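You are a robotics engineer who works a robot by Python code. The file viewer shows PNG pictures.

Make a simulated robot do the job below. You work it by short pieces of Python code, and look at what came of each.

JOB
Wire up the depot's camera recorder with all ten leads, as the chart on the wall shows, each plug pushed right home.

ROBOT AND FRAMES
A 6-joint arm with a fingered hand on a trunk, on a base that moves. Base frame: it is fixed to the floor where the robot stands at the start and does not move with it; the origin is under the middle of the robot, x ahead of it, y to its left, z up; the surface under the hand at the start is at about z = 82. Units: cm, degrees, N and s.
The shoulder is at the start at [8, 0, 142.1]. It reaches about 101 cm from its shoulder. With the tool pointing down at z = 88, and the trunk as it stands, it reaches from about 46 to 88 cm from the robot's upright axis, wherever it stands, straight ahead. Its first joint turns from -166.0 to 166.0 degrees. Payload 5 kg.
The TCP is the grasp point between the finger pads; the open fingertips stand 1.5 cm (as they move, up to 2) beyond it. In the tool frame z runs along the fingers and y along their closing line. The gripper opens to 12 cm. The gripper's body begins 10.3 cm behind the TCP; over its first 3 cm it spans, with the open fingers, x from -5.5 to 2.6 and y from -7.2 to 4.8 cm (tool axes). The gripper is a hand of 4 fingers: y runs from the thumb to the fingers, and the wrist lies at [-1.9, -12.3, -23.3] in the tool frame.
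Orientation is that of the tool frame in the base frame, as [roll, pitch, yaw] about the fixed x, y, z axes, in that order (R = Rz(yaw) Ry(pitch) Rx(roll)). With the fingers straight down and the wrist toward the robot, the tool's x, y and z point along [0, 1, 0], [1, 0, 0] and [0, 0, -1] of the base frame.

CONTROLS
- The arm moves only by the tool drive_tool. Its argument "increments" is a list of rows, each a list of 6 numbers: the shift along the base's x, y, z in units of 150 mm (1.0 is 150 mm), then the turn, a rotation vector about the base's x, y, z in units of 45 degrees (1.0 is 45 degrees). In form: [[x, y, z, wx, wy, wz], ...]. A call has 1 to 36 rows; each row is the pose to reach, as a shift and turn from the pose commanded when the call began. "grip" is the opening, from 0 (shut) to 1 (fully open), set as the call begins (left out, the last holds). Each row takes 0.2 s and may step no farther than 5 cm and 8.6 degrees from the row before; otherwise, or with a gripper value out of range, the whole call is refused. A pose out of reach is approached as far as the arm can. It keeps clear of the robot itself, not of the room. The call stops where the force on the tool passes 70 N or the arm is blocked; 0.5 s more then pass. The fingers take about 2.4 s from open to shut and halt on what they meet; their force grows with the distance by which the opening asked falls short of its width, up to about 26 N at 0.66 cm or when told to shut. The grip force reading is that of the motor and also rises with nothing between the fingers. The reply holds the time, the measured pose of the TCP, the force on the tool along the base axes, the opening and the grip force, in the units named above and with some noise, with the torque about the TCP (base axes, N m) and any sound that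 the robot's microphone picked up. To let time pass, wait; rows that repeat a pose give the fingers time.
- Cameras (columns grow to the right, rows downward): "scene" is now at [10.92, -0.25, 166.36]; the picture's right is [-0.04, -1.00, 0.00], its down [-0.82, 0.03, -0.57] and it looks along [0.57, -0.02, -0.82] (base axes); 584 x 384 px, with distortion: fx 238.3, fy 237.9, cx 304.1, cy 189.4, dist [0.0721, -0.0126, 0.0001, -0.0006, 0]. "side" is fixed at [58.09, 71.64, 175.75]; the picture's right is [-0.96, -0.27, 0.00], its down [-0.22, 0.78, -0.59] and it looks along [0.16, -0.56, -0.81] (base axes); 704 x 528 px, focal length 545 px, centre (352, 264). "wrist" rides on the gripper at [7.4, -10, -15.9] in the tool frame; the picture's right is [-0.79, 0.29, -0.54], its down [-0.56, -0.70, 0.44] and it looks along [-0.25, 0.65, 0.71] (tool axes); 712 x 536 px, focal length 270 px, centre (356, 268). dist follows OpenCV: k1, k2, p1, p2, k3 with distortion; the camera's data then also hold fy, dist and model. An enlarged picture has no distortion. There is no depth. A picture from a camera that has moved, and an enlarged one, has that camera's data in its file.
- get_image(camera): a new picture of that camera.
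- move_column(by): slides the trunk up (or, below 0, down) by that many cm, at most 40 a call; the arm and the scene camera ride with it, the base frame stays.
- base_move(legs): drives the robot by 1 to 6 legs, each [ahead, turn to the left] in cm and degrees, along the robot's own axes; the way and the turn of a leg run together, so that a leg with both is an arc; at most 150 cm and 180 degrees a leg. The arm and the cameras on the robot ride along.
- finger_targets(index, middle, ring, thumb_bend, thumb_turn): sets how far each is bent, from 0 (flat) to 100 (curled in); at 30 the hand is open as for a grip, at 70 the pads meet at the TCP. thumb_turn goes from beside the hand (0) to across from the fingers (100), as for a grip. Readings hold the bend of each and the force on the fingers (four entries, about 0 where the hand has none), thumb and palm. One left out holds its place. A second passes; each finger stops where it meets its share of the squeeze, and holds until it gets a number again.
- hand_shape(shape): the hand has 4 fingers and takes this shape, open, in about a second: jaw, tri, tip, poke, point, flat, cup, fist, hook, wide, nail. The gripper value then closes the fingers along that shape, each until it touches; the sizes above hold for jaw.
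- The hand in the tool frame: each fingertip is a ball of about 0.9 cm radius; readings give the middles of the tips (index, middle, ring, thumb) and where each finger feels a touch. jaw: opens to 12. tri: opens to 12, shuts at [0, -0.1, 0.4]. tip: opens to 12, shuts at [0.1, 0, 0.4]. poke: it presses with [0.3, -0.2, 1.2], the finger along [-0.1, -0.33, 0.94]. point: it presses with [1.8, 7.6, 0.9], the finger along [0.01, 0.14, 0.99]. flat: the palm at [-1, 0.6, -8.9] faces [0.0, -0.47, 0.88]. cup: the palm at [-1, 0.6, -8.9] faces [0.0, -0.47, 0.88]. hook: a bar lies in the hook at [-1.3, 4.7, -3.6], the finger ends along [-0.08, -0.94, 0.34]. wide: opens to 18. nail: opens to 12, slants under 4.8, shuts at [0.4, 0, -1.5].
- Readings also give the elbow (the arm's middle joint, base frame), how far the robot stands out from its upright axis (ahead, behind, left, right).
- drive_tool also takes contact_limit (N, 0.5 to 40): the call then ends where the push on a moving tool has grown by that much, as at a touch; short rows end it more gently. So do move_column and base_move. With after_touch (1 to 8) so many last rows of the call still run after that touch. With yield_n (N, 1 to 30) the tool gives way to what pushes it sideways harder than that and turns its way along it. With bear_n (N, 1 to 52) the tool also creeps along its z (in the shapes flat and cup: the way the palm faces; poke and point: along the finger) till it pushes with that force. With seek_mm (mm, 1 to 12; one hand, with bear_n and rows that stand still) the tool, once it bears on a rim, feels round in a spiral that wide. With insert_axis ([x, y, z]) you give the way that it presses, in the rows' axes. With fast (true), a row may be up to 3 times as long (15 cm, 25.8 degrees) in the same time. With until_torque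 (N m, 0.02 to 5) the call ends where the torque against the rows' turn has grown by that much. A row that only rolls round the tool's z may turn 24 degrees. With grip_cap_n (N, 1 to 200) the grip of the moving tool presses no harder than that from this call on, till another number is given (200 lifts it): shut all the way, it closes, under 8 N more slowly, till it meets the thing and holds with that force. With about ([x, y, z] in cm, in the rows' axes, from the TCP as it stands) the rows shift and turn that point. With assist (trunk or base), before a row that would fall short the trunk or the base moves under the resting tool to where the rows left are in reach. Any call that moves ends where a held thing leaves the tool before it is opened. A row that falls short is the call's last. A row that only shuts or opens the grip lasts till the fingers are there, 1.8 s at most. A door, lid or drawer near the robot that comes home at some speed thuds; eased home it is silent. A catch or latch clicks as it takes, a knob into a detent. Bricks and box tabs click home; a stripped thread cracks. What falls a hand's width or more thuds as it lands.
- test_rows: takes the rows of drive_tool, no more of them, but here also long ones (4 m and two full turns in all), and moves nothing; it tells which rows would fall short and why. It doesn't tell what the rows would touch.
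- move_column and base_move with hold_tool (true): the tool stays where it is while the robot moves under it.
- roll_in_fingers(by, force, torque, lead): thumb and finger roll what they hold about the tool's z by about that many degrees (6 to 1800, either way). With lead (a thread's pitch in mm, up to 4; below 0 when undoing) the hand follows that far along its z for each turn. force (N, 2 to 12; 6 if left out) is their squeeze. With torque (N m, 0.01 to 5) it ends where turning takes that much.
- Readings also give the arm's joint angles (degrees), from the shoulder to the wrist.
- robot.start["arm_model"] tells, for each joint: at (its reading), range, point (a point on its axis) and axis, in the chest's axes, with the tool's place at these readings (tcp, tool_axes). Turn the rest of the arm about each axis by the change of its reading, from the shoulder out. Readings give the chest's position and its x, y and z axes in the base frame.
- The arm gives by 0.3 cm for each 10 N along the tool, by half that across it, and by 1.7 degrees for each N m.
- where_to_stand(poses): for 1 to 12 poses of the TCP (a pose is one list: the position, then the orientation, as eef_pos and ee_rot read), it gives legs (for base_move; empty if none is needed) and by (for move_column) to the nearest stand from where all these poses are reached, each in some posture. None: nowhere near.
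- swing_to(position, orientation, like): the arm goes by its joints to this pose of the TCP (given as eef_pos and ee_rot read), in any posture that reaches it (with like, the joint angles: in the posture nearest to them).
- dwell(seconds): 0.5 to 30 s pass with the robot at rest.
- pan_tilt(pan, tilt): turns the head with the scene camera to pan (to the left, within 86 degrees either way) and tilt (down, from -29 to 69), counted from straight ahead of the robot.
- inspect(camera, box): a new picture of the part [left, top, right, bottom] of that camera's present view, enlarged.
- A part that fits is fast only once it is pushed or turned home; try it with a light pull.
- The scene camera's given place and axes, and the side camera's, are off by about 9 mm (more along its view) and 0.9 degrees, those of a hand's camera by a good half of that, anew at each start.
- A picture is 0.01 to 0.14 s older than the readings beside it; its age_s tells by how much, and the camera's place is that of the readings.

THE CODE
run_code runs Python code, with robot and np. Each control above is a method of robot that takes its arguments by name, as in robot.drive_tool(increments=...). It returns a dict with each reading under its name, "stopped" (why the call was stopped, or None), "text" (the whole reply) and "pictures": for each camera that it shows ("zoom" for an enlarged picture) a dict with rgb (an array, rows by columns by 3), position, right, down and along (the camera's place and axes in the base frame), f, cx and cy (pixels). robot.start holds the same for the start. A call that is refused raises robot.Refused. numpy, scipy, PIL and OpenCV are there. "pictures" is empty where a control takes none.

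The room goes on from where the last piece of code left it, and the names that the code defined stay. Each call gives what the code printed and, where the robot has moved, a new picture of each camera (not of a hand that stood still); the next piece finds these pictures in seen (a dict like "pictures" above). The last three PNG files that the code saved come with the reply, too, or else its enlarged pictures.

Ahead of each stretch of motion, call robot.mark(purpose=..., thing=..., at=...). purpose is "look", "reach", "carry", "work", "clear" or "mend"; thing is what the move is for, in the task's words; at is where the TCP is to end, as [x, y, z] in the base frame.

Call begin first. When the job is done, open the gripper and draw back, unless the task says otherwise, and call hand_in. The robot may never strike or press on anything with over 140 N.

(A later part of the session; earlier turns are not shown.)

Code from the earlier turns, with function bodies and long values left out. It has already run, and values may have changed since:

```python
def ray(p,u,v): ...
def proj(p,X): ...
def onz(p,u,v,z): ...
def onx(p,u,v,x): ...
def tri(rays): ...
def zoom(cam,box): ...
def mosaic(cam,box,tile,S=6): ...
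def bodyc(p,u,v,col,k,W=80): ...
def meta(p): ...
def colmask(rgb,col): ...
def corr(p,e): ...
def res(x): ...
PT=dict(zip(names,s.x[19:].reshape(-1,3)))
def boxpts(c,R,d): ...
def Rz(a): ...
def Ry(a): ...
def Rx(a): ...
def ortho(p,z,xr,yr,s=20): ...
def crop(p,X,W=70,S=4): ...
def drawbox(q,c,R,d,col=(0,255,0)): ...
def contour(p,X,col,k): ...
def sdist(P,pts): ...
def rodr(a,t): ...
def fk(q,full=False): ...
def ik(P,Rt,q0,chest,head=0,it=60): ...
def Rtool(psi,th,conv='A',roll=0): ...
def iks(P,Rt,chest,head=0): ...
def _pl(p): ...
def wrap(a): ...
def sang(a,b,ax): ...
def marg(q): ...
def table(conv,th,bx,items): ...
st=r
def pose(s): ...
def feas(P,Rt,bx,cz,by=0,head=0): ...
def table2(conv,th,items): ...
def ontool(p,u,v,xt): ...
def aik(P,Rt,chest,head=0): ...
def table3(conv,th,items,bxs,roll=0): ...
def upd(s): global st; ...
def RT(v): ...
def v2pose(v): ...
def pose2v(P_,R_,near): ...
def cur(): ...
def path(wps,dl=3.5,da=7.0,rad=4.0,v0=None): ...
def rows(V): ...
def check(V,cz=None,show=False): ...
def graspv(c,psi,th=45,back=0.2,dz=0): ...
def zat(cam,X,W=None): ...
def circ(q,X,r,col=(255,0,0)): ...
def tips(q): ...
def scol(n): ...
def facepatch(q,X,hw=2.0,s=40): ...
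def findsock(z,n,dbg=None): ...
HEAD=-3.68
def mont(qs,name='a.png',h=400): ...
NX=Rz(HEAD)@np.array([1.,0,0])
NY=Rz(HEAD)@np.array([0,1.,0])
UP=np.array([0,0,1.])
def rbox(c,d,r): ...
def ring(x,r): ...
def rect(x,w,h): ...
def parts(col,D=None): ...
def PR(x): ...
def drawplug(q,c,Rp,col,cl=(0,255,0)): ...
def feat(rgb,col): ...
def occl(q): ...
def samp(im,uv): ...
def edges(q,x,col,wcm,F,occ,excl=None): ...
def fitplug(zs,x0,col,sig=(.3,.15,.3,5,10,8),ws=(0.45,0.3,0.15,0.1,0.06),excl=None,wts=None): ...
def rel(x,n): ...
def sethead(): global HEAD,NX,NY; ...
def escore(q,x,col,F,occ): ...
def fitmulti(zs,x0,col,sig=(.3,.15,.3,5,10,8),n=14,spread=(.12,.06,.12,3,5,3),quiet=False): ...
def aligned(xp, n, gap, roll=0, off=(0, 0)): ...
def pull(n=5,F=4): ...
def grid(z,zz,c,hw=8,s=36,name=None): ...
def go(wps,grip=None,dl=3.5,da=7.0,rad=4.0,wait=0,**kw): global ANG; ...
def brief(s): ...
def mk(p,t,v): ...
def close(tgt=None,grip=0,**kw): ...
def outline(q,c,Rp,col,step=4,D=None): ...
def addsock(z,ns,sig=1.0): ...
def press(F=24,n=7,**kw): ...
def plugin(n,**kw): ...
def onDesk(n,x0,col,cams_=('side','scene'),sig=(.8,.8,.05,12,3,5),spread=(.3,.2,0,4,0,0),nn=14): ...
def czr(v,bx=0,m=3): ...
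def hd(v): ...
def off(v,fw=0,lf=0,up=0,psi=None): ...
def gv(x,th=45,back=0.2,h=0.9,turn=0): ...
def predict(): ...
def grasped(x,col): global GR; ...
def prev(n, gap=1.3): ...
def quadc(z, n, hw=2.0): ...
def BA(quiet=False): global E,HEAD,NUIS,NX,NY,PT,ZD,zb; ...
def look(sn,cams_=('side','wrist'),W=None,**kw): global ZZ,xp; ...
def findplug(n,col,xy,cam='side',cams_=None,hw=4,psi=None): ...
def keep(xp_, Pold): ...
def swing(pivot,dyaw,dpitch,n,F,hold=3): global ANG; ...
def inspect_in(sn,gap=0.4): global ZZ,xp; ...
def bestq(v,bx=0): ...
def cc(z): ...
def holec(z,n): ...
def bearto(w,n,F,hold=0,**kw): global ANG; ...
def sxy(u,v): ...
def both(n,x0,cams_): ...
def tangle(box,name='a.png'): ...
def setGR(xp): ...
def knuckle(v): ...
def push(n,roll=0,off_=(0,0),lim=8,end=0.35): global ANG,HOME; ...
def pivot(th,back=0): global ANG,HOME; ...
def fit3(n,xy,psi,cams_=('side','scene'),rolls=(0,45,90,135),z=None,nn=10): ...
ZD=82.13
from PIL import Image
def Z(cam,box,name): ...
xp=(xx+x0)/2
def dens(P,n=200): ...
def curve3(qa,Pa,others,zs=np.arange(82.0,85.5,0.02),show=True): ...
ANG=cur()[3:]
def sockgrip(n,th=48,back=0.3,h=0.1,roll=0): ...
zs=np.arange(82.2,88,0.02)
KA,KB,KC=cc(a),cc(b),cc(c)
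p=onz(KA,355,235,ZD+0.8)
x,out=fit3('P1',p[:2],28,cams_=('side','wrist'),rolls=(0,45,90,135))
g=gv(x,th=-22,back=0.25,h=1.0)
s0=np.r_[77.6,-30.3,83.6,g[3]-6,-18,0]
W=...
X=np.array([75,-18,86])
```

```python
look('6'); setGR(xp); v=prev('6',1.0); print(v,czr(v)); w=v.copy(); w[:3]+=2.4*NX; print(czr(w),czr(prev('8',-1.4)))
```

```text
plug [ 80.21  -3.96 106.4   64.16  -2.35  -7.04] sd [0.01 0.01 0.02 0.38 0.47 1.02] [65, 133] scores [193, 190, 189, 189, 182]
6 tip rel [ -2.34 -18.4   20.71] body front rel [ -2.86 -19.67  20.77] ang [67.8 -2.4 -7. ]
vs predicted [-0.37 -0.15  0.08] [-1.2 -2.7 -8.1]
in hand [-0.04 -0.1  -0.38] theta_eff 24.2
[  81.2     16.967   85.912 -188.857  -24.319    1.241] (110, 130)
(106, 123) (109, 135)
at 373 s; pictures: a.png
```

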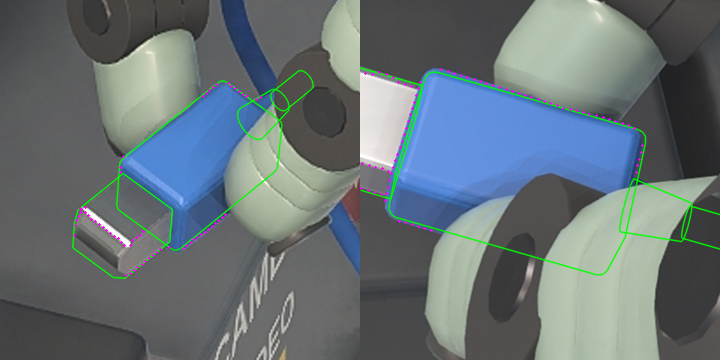

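```python
Pold=pose(st); xp0=xp.copy()
v=aligned(xp,'6',1.38+1.2); print(v,czr(v),czr(aligned(xp,'6',0)))
dz=19.3
mk('carry','blue plug to recorder 6',v)
go([v+[-2,2,dz+1,8,0,0],v+[0,0,dz,0,0,0]],rad=4)
upd(robot.move_column(by=-dz)); brief(st)
x0=keep(xp0,Pold); rel(x0,'6')
ZZ=[zat('wrist',x0[:3]+0.6*NX,W=115),zat('side',PT['6']-2*NX)]
xx,out=fitmulti(ZZ[:1],x0,'b',sig=(.15,.06,.15,2,5,2),n=16,spread=(.1,.06,.1,2,4,2)); rel(xx,'6')
q=cc(ZZ[0]); k=crop(q,PT['6']-2.5*NX,280,1.0); drawplug(k,*PR(xx),'b'); k2=crop(q,PT['6']-2.5*NX,280,1.0); drawplug(k2,*PR(x0),'b')
k3=crop(cc(ZZ[1]),PT['6']-2.5*NX,200,1.4); drawplug(k3,*PR(x0),'b')
mont([k,k2,k3],h=540)
```

```text
[  81.008   17.082   85.909 -187.607  -23.764   -6.815] (113, 137) (106, 131)
rows 12 margin 9.5 elbow z 110 max dq 9.0 end [ -24.   55.   54.  -39. -104.  120.]
t 375.6 v [  80.89   16.82  105.31 -187.89  -24.19   -6.94] F [0.3, -0.7, -0.4] w 0.76 gf 11.7 cz 140.62 stop  []
t 378.6 v [  80.84   16.79   86.14 -187.72  -24.1    -7.13] F [-0.4, 0.5, -0.2] w 0.87 gf 11.5 cz 121.36 stop  []
6 tip rel [-1.35 -0.3   0.25] body front rel [-2.73 -0.3   0.24] ang [-0.2  0.4  0.3]
plug [81.05 16.8  85.66 -7.51 -4.87  3.98] sd [0.01 0.04 0.09 0.57 1.16 1.08] [126] scores [103, 103, 103, 103, 103]
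6 tip rel [-1.11 -0.39 -0.15] body front rel [-2.48 -0.29 -0.03] ang [-3.9 -4.9  4. ]
at 379 s; pictures: scene, wrist, side, a.png
```

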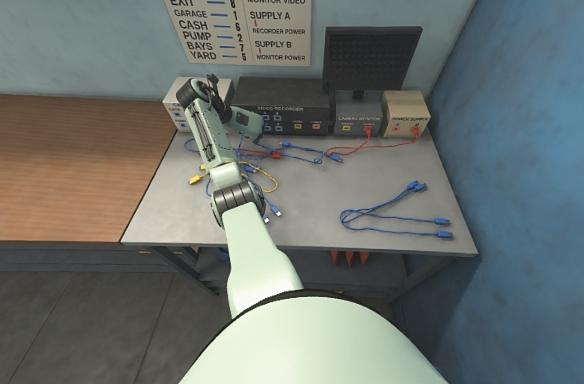

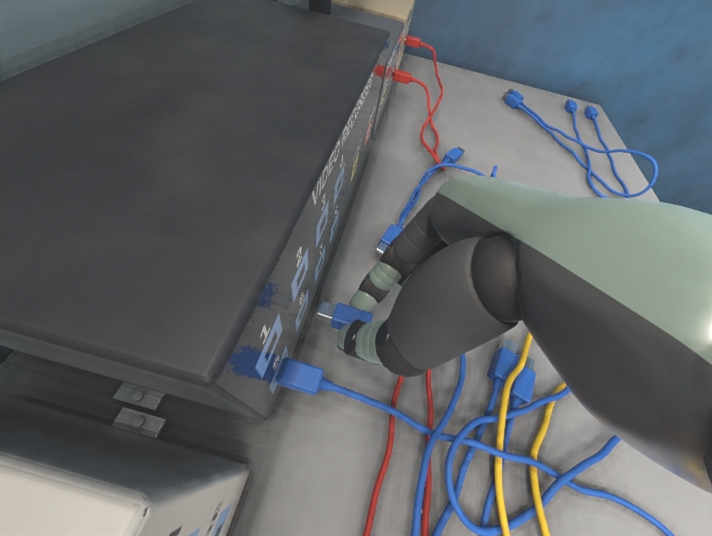

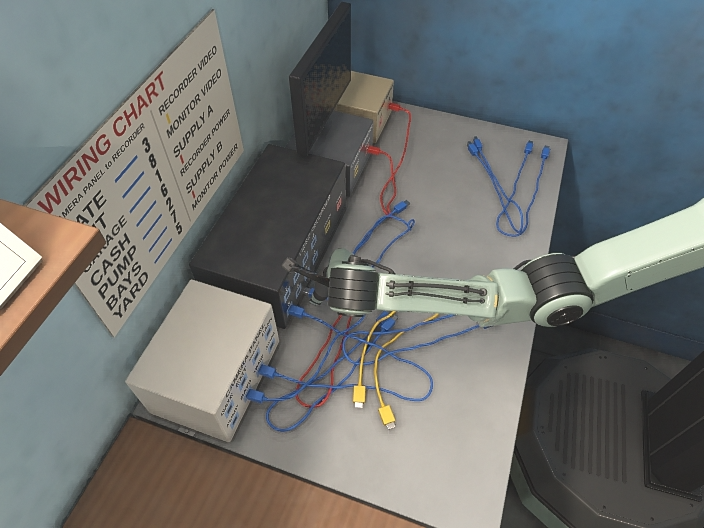

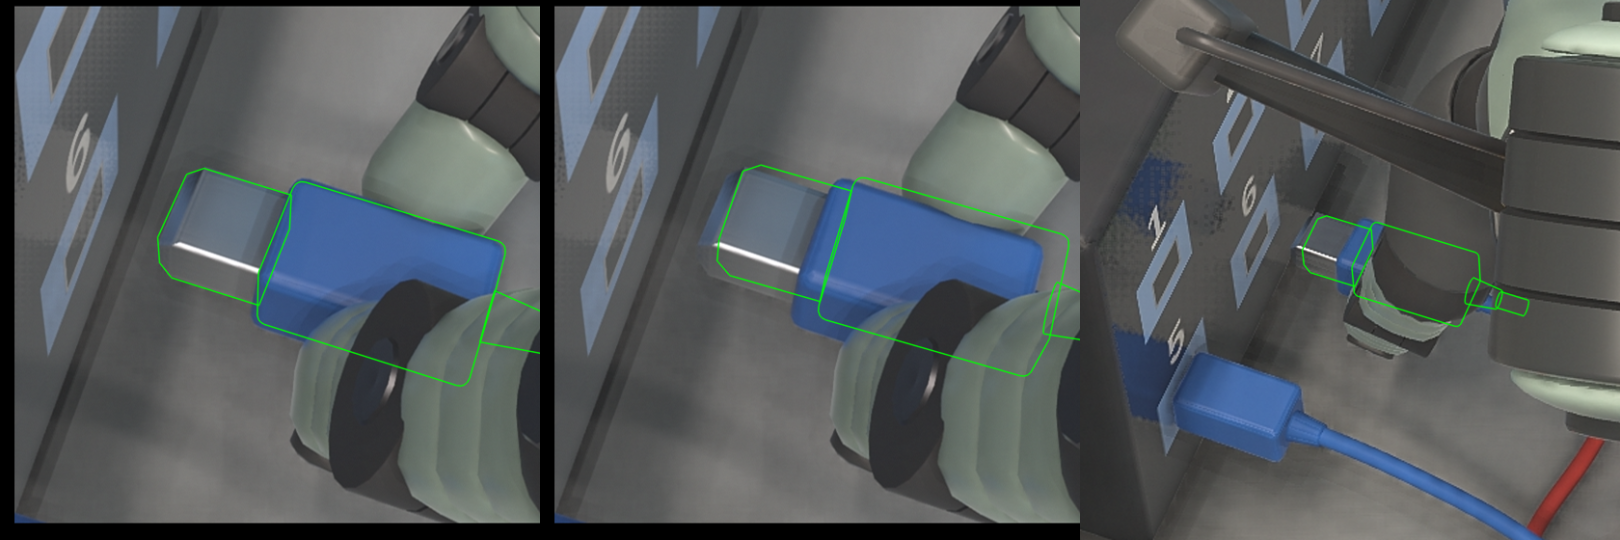

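```python
xp,out=fitmulti(ZZ,(xx+x0)/2+[0.1,0,0,0,0,0],'b',sig=(.2,.1,.2,4,6,5),n=20,spread=(.1,.06,.1,2,4,2)); rel(xp,'6'); mont(out,h=400)
a=aligned(xp,'6',0); print(a,czr(a))
```

```text
plug [ 81.    17.22  86.5  -10.    -6.83   3.03] sd [0.01 0.03 0.06 0.48 0.86 0.81] [119, 90] scores [160, 159, 159, 159, 158]
6 tip rel [-1.2 -0.1  0.6] body front rel [-2.56  0.05  0.76] ang [-6.3 -6.8  3. ]
[  83.459   16.387   85.228 -180.561  -30.808   -3.776] (114, 138)
at 379 s; pictures: a.png
```

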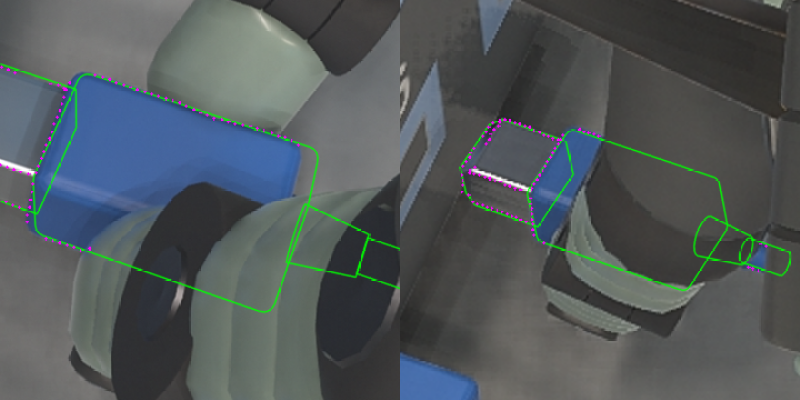

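```python
xp=np.r_[81.05,16.83,85.72,HEAD-1.5,-2,2]; rel(xp,'6')
ok=push('6',end=0.45); print(ok,st['fingertips'][0],st['fingertips'][3],st['finger forces'])
z=zat('wrist',PT['6']-1.2*NX,W=110); mont([crop(cc(z),PT['6']-1.2*NX,250,1.3)],h=420)
```

```text
6 tip rel [-1.1  -0.25  0.05] body front rel [-2.48 -0.21  0.1 ] ang [-1.5 -2.   2. ]
rows 7 margin 11.4 elbow z 100 max dq 1.0 end [ -24.   56.   50.  -40. -100.  121.]
t 380.5 v [  82.77   16.7    85.75 -185.79  -25.9    -4.77] F [-4.6, -2.2, -0.5] w 0.82 gf 26.2 cz 121.36 stop  []
to home [-0.53 -0.15 -0.24] knuckle room 7.17
True [0.28, 1.53, 0.56] [-0.15, -1.42, 0.33] [21.4, 0.0, 0.1, 0.0, 18.8, 0.0]
at 381 s; pictures: scene, wrist, side, a.png
```

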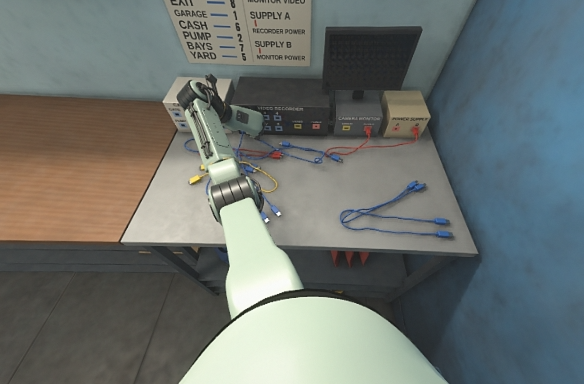

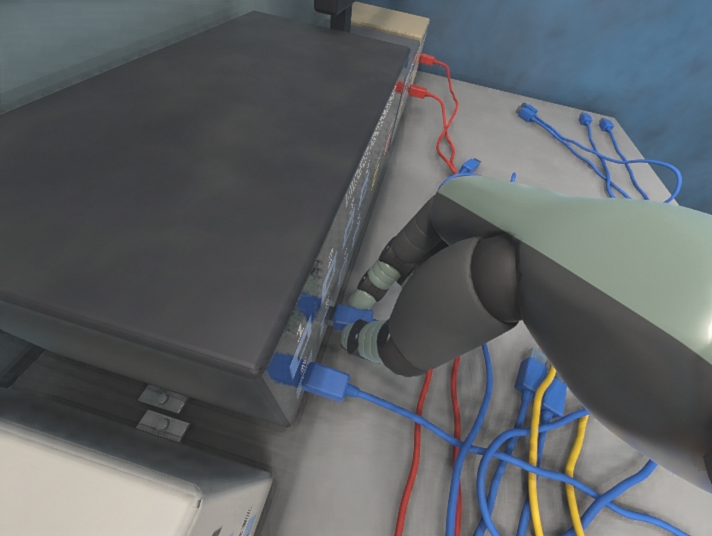

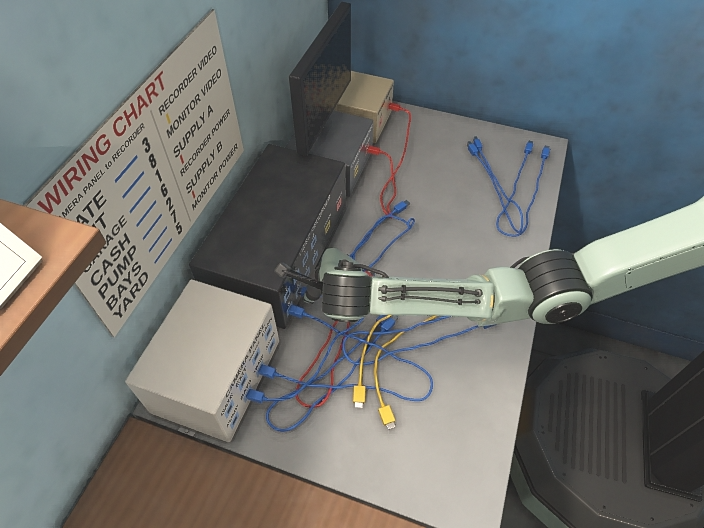

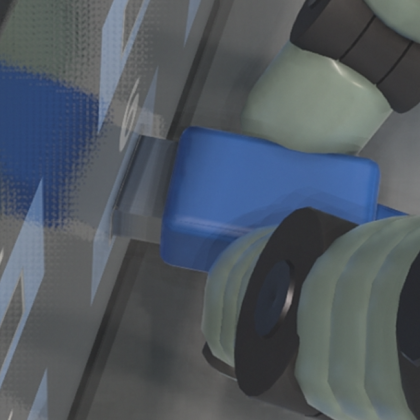

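```python
def pivot_to(w):
    global ANG
    v=cur(); n=int(np.abs((w-v)[3:]).max()/6)+1
    V=np.vstack([[v]*2,np.linspace(v,w,n+1)[1:]]); assert check(V)
    upd(robot.drive_tool(increments=rows(V),grip=0,grip_cap_n=2)); ANG=w[3:]; brief(st)
    upd(robot.drive_tool(increments=[[0]*6]*3,grip=0,grip_cap_n=200)); brief(st); print(st['finger forces'])
pivot_to(np.r_[82.4,16.68,85.8,-191.5,-56,0.3])
v=cur(); w=v.copy(); w[:3]+=0.3*NY+0.3*UP; w[3]-=8.5
ok=bearto(w,5,27,3); print(ok)
if ok:
    robot.mark(purpose='work',thing='light pull on plug in 6',at=st['eef_pos']); pull(5,3)
X=np.array([74,-12,83]); mont([crop(cc(zat('side',PT['6']-1.2*NX)),PT['6']-1.2*NX,200,1.5),cc(zat('side',X,W=130)),cc(zat('scene',X,W=100))],h=440)
```

```text
rows 8 margin 15.1 elbow z 95 max dq 5.0 end [-30.  44.  56. -63. -90. 146.]
t 382.7 v [  82.55   16.84   85.96 -191.53  -56.4    -0.11] F [0.4, 0.4, -0.5] w 0.62 gf 1.9 cz 121.33 stop  []
t 383.6 v [  82.53   16.82   85.96 -191.53  -56.3    -0.11] F [1.4, 0.1, -0.6] w 0.52 gf 11.6 cz 121.33 stop  ['mean force: [0.75, 0.37, -0.71]']
[13.7, 0.1, 0.0, 0.1, 14.0, 0.1]
rows 8 margin 14.7 elbow z 96 max dq 4.0 end [-31.  53.  39. -64. -94. 157.]
t 385.5 v [  83.73   17.28   86.2  -200.35  -55.9    -0.17] F [-18.8, -0.2, 1.2] w 0.38 gf 25.5 cz 121.42 stop  ['mean force: [-20.19, -0.07, -0.01]', 'heard: snap']
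[0.12, 1.57, 0.55] [-0.55, -1.04, 0.21] [29.4, 0.0, 0.0, 0.1, 27.4, 0.1] [0.07, 0.08, -0.13]
True
t 386.7 v [  83.59   17.13   86.09 -199.73  -56.2    -0.11] F [6.4, -0.5, -1.7] w 0.27 gf 26.0 cz 121.41 stop  ['mean force: [0.55, -0.65, -1.22]']
pull adv [-0.13 -0.15 -0.11]
at 387 s; pictures: scene, wrist, side, a.png
```

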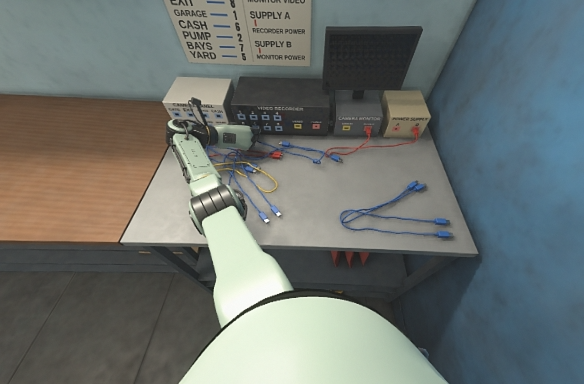

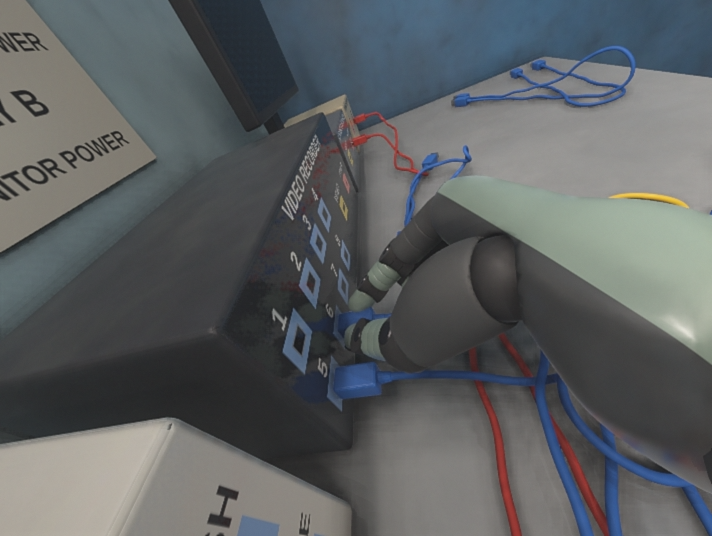

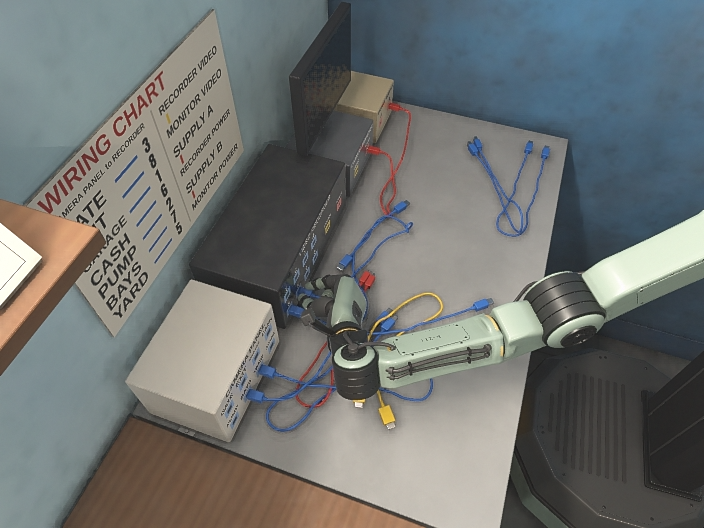

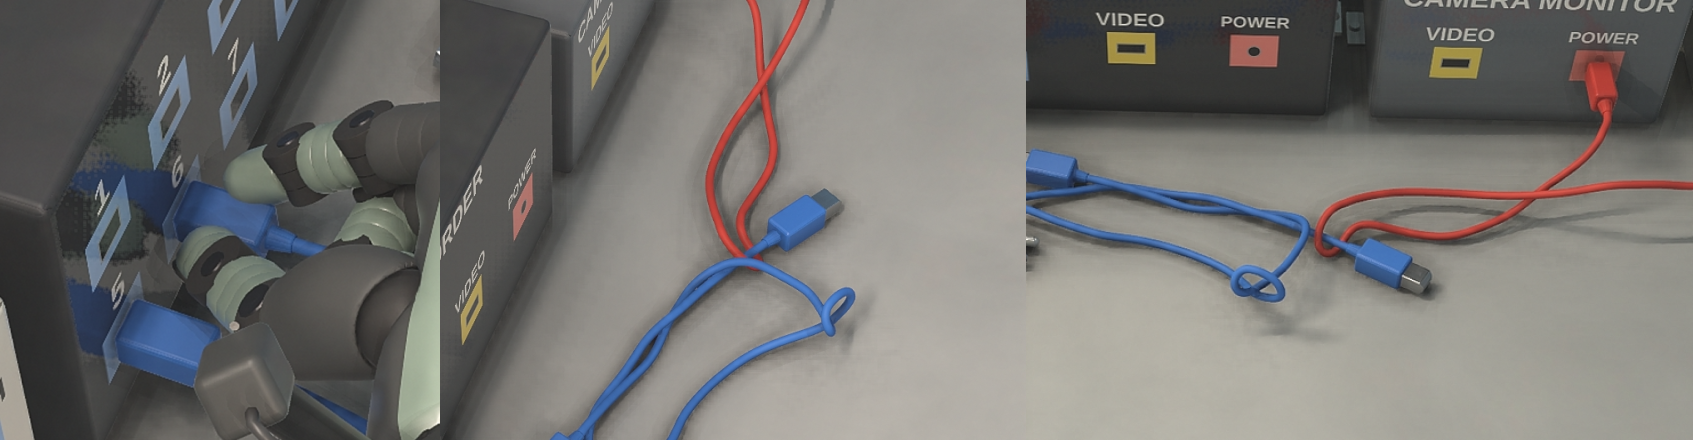

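```python
X=np.array([74,-15,83]); KA,KB,KC=[cc(zat(c,X,W=w)) for c,w in (('side',110),('scene',80),('wrist',130))]
for z,n in zip((KA,KB),'12'): Image.fromarray(np.asarray(z['rgb']).astype(np.uint8)).save(f'/tmp/z{n}.png')
x,out=fit3('B5a',(71.2,-14.2),-125,cams_=('side','scene'),rolls=(0,45,90,135)); mont(out,h=360)
```

```text
B5a 0 [  71.    -12.95   83.05 -115.08  -11.77  -47.32] 96.0
B5a 45 [  71.03  -13.05   83.1  -116.47   -2.72   66.94] 30.0
B5a 90 [  71.05  -13.15   82.9  -120.01    3.65   83.64] 59.0
B5a 135 [  71.12  -12.99   82.89 -117.72   -8.23  130.7 ] 84.0
at 387 s; pictures: z1.png, z2.png, a.png
```

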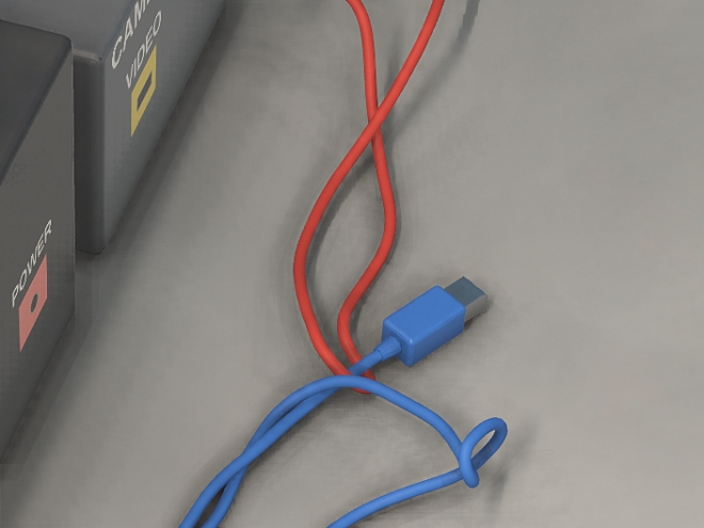

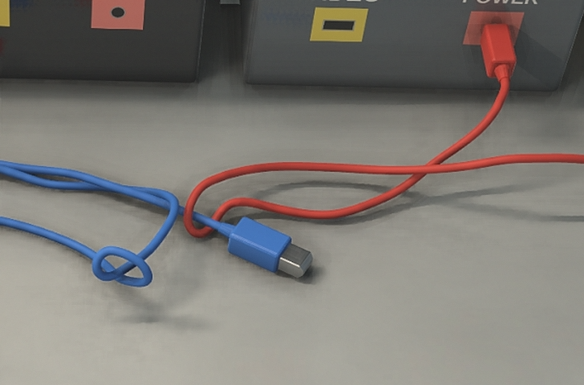

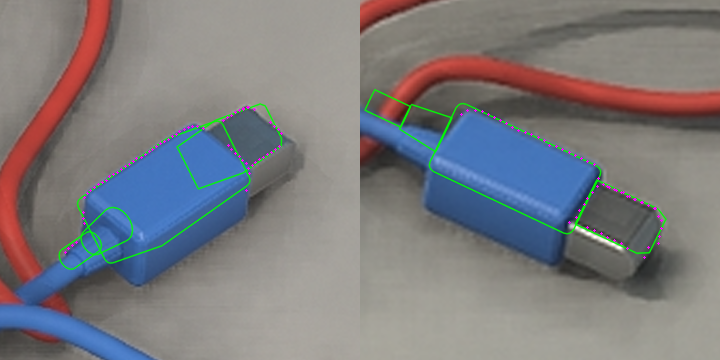

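```python
p=tri([ray(KA,425,327),ray(KB,258,244)]); print(p)
x,out=fit3('B5a',p[0][:2],-125,cams_=('side','scene'),rolls=(0,45,90,135)); mont(out,h=360)
print('U'); U3=curve3(KA,[(430,20),(400,85),(372,130),(335,180),(308,232),(300,275),(310,325),(335,365)],[(KB,[(584,158),(520,159),(470,165),(420,170),(360,170),(300,168),(245,171),(205,188),(188,215),(200,235)])],zs=zs)
print('L'); L3=curve3(KA,[(366,30),(371,100),(381,170),(389,230),(370,275),(345,315),(352,355)],[(KB,[(503,85),(485,122),(450,150),(405,187),(360,208),(320,214),(275,207),(238,203),(218,215),(207,232)])],zs=zs)
```

```text
(array([ 70.843, -12.889,  82.721]), [np.float64(0.004096005929284182), np.float64(0.004096005929287172)])
B5a 0 [  70.93  -12.91   82.73 -122.52   -3.11   -4.9 ] 241.0
B5a 45 [  70.92  -12.94   82.7  -128.87    5.02   72.52] 224.0
B5a 90 [  70.95  -12.94   82.68 -126.85    2.79   76.97] 216.0
B5a 135 [  70.92  -12.91   82.73 -126.48    1.99  174.52] 214.0
U
(430, 20) [ 73.75 -25.67  85.3 ] h 3.17 err 0.01
(400, 85) [ 74.19 -22.86  84.46] h 2.33 err 0.02
(372, 130) [ 74.79 -21.05  83.7 ] h 1.57 err 0.02
(335, 180) [ 75.64 -18.93  82.92] h 0.79 err 0.01
(308, 232) [ 75.99 -16.23  82.78] h 0.65 err 0.01
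(300, 275) [ 75.68 -13.74  83.14] h 1.01 err 0.01
(310, 325) [ 74.7  -11.22  83.44] h 1.31 err 0.01
(335, 365) [73.43 -9.83 83.2 ] h 1.07 err 0.03
L
(366, 30) [ 75.9  -24.3   85.48] h 3.35 err 0.02
(371, 100) [ 75.14 -22.31  83.96] h 1.83 err 0.01
(381, 170) [ 74.17 -20.17  82.64] h 0.51 err 0.02
(389, 230) [ 73.22 -17.5   82.4 ] h 0.27 err 0.02
(370, 275) [ 73.39 -15.23  82.28] h 0.15 err 0.01
(345, 315) [ 73.73 -12.66  82.74] h 0.61 err 0.01
(352, 355) [ 73.08 -11.09  82.48] h 0.35 err 0.01
at 387 s; pictures: a.png
```

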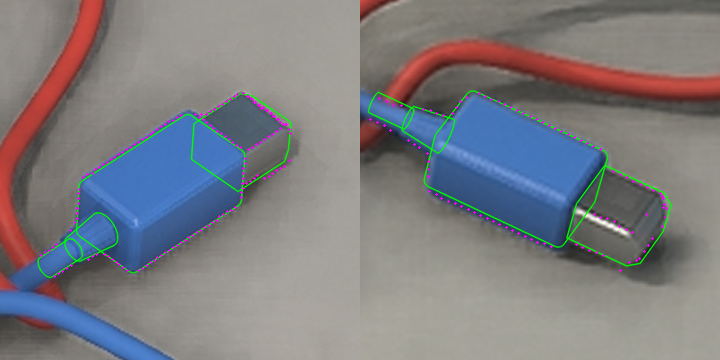

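```python
g=np.r_[76.2,-15.3,83.1,-86,-20,0]; print(czr(g),czr(np.r_[64,-20,86,-86,-20,0]))
v=cur(); c1=off(v,-3,0,3,HEAD); c2=np.r_[75,10,95,-165,-40,0]
mk('mend','red strand over the toggled blue plug',g)
go([c1,c2],grip=0.22,wait=3)
upd(robot.move_column(by=8)); brief(st)
go([g+[0,2,6,-8,0,0],g+[0,0,1.8,0,0,0]],grip=0.165)
go([g],contact_limit=3); print(st['fingertips'])
X=np.array([75,-14,83]); mont([cc(zat('side',X,W=70)),cc(zat('scene',X,W=60)),cc(zat('wrist',X,W=130))],h=440)
```

```text
(121, 146) (127, 156)
rows 12 margin 12.5 elbow z 89 max dq 15.0 end [-20.  32. 106. -41. -99.  88.]
t 391.4 v [  74.58   10.03   95.32 -165.14  -40.     -0.08] F [0.1, -0.8, 0.8] w 2.8 gf 0.0 cz 121.32 stop  []
t 393.0 v [  74.65   10.15  103.1  -165.24  -40.     -0.08] F [-0.2, 0.2, -0.1] w 2.8 gf 0.0 cz 129.31 stop  []
rows 14 margin 16.7 elbow z 95 max dq 10.0 end [ 25.  39.  68.  32. -81. -20.]
t 396.2 v [ 76.04 -15.47  84.89 -85.8  -20.1    0.28] F [-0.5, -0.3, 0.1] w 1.99 gf 0.2 cz 129.31 stop  []
rows 2 margin 35.4 elbow z 100 max dq 1.0 end [ 25.  39.  66.  33. -79. -21.]
t 397.4 v [ 76.26 -15.32  83.09 -86.07 -20.     0.19] F [0.3, -0.6, 1.8] w 2.02 gf 0.0 cz 129.31 stop  []
[[0.21, 1.78, 0.63], [-1.11, -0.41, -5.53], [-3.36, -0.77, -6.53], [0.03, -1.98, 0.27]]
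at 397 s; pictures: scene, wrist, side, a.png
```

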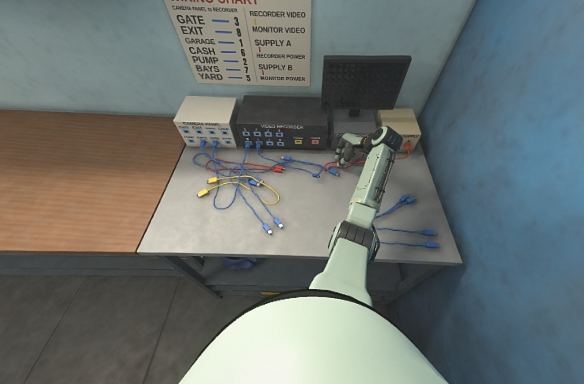

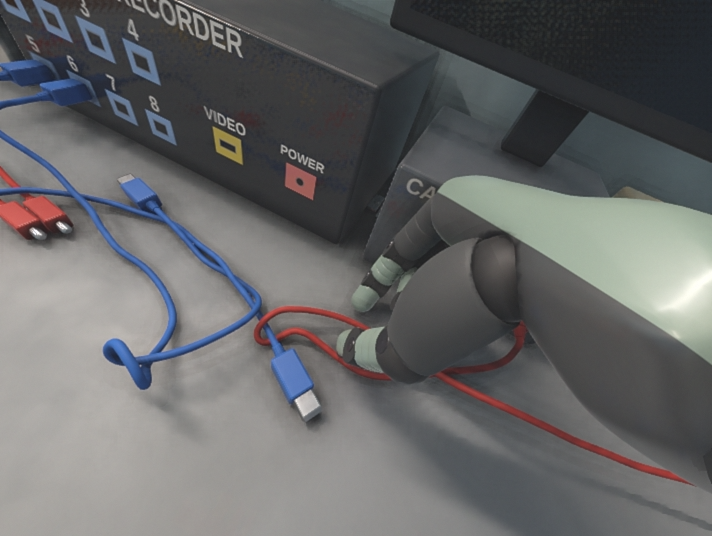

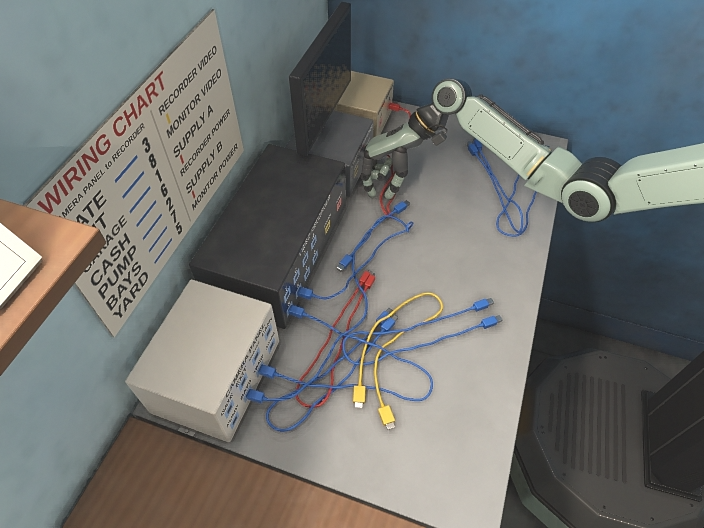

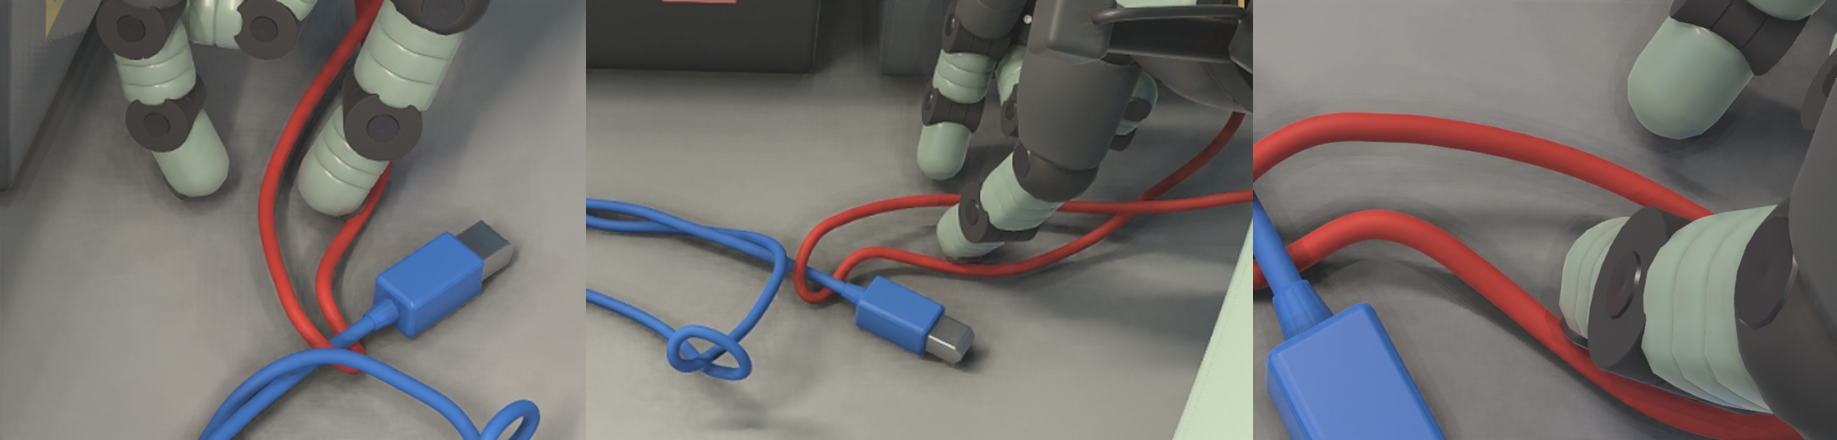

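```python
close(); upd(robot.drive_tool(increments=[[0]*6]*2,grip=0)); brief(st); print(st['fingertips'][0],st['fingertips'][3])
v=cur(); W=[v+[-0.5,-0.3,3.8,0,0,0],np.r_[67.5,-18.5,87,-100,-20,0]]
mk('mend','carry the red strand over the blue plug',W[-1])
go(W,dl=1.6,rad=1.5,contact_limit=3)
X=np.array([71,-16,84]); mont([cc(zat('side',X,W=90)),cc(zat('scene',X,W=70)),cc(zat('wrist',X,W=260))],h=440)
```

```text
t 398.9 v [ 76.15 -15.29  83.21 -86.07 -20.     0.19] F [0.7, -0.8, 1.9] w 0.01 gf 18.3 cz 129.22 stop  ['mean force: [-0.8, -0.04, 1.91]']
[0.0, 0.0, 0.0, 0.0, 2.4, 0.0] [0.31, 0.93, 0.65] [0.12, -1.15, 0.47]
t 399.9 v [ 76.19 -15.3   83.17 -86.07 -20.     0.19] F [-0.1, -0.3, 2.7] w 0.01 gf 25.3 cz 129.22 stop  ['mean force: [0.15, -0.95, 2.28]']
[0.3, 0.59, 0.45] [0.07, -0.99, 0.44]
rows 10 margin 26.1 elbow z 94 max dq 4.0 end [ 30.  26.  95.  27. -89.  -6.]
t 405.2 v [ 67.6  -18.4   87.02 -99.83 -19.8   -0.19] F [1.1, 1.0, -0.1] w 0.01 gf 11.7 cz 129.22 stop  []
at 405 s; pictures: scene, wrist, side, a.png
```

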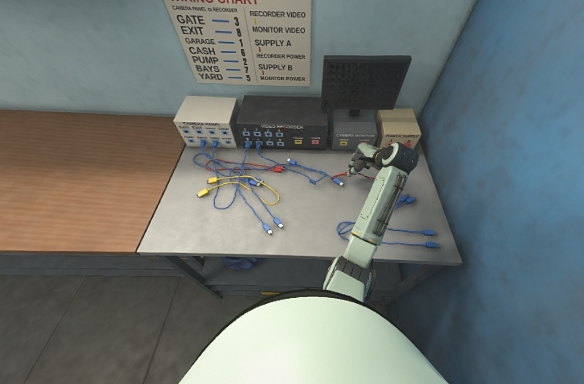

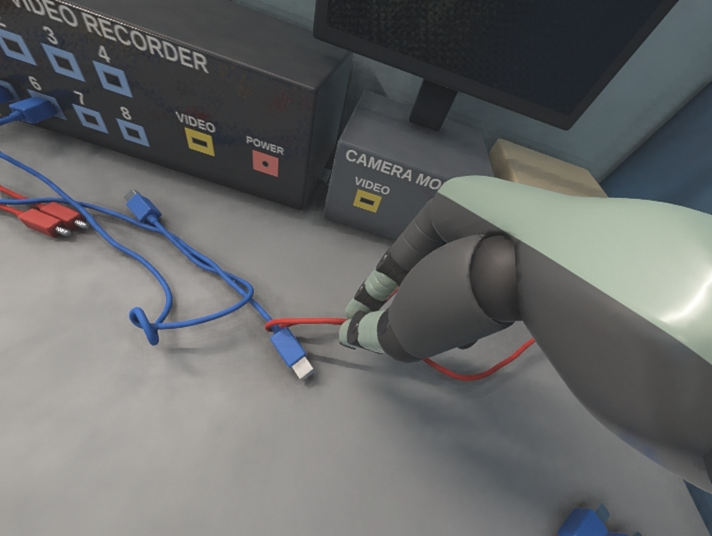

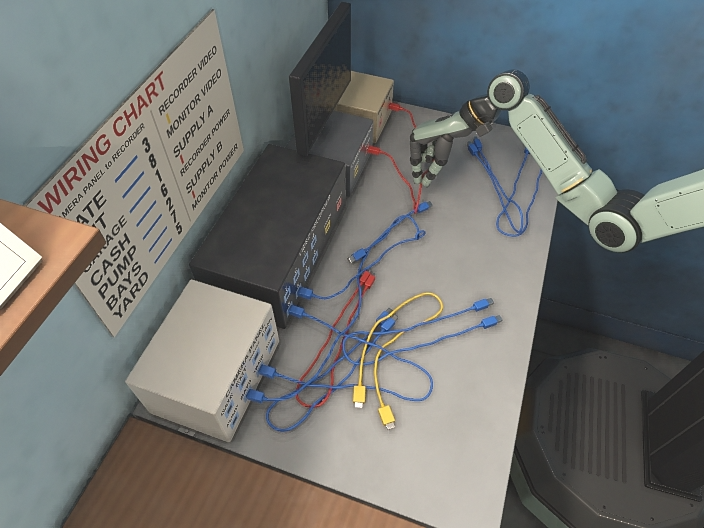

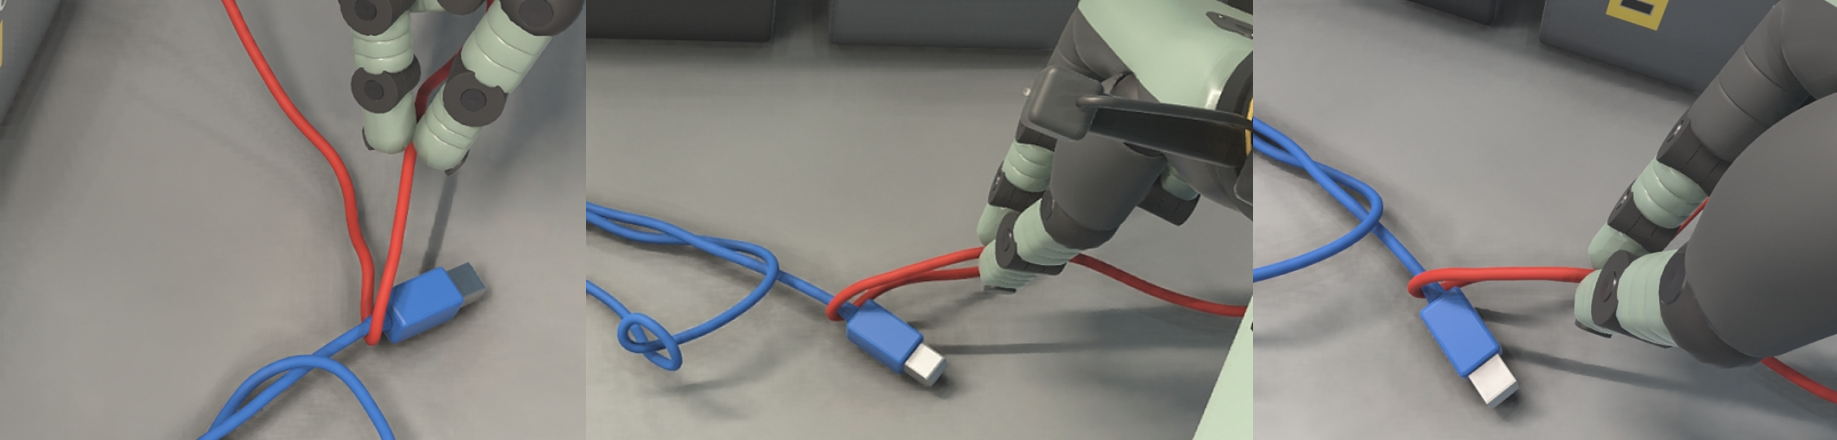

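```python
w=np.r_[58.5,-21,87.3,-110,-20,0]; print(czr(w)); mk('mend','carry the red strand over the blue plug',w)
go([w],dl=1.4,contact_limit=2.5)
X=np.array([64,-17,84]); mont([cc(zat('side',X,W=100)),cc(zat('scene',X,W=80)),cc(zat('wrist',X,W=260))],h=440)
```

```text
(125, 156)
rows 9 margin 21.3 elbow z 91 max dq 3.0 end [ 36.  16. 112.  26. -94.   0.]
t 409.6 v [  58.67  -20.96   87.29 -110.37  -20.     -0.09] F [1.2, 0.9, -0.9] w 0.01 gf 11.9 cz 129.27 stop  []
at 410 s; pictures: scene, wrist, side, a.png
```

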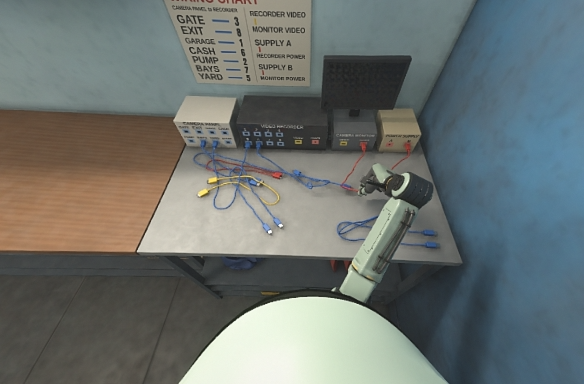

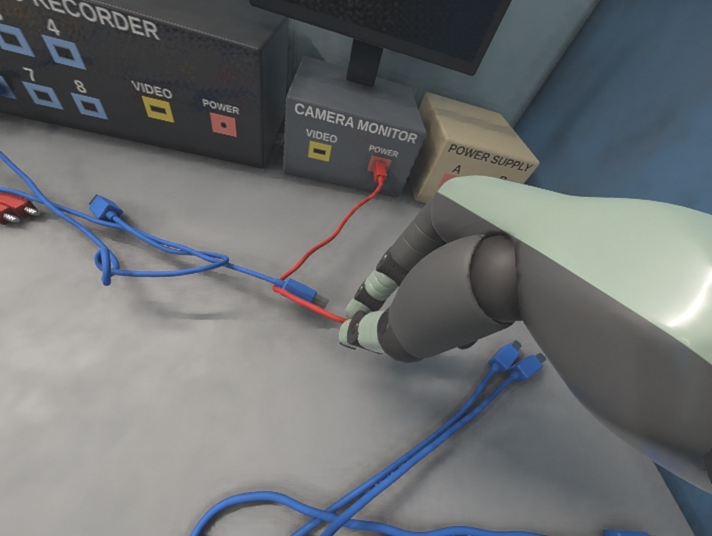

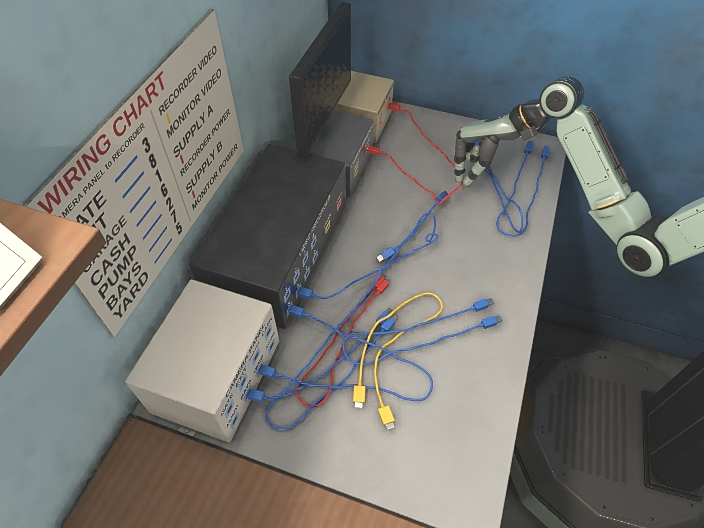

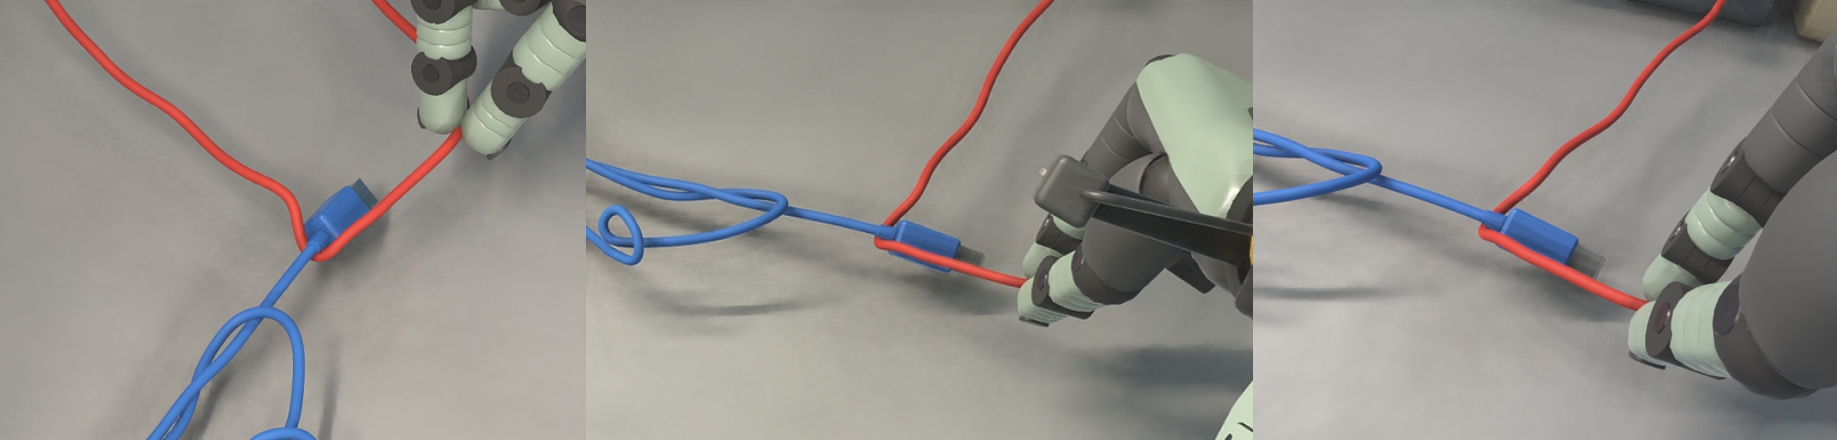

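```python
w=np.r_[56.6,-22.3,83.6,-115,-12,0]; print(czr(w)); mk('mend','lay the red strand down beyond the blue plug',w)
go([cur()+[-0.8,0,-2.8,-3,5,0],w],dl=1.0,rad=1,contact_limit=2.5)
X=np.array([63,-17,83]); mont([cc(zat('side',X,W=100)),cc(zat('scene',X,W=80)),cc(zat('wrist',X,W=260))],h=440)
```

```text
(121, 156)
rows 7 margin 22.0 elbow z 90 max dq 2.0 end [ 34.  11. 114.  15. -89.  -0.]
t 412.0 v [  57.09  -21.62   84.06 -113.85  -13.5    -0.19] F [2.7, 1.4, -0.1] w 0.01 gf 25.5 cz 129.27 stop stopped in row 6: the force on the tool changed by as much as was asked; the commanded pose now lies on the ro []
at 413 s; pictures: scene, wrist, side, a.png
```

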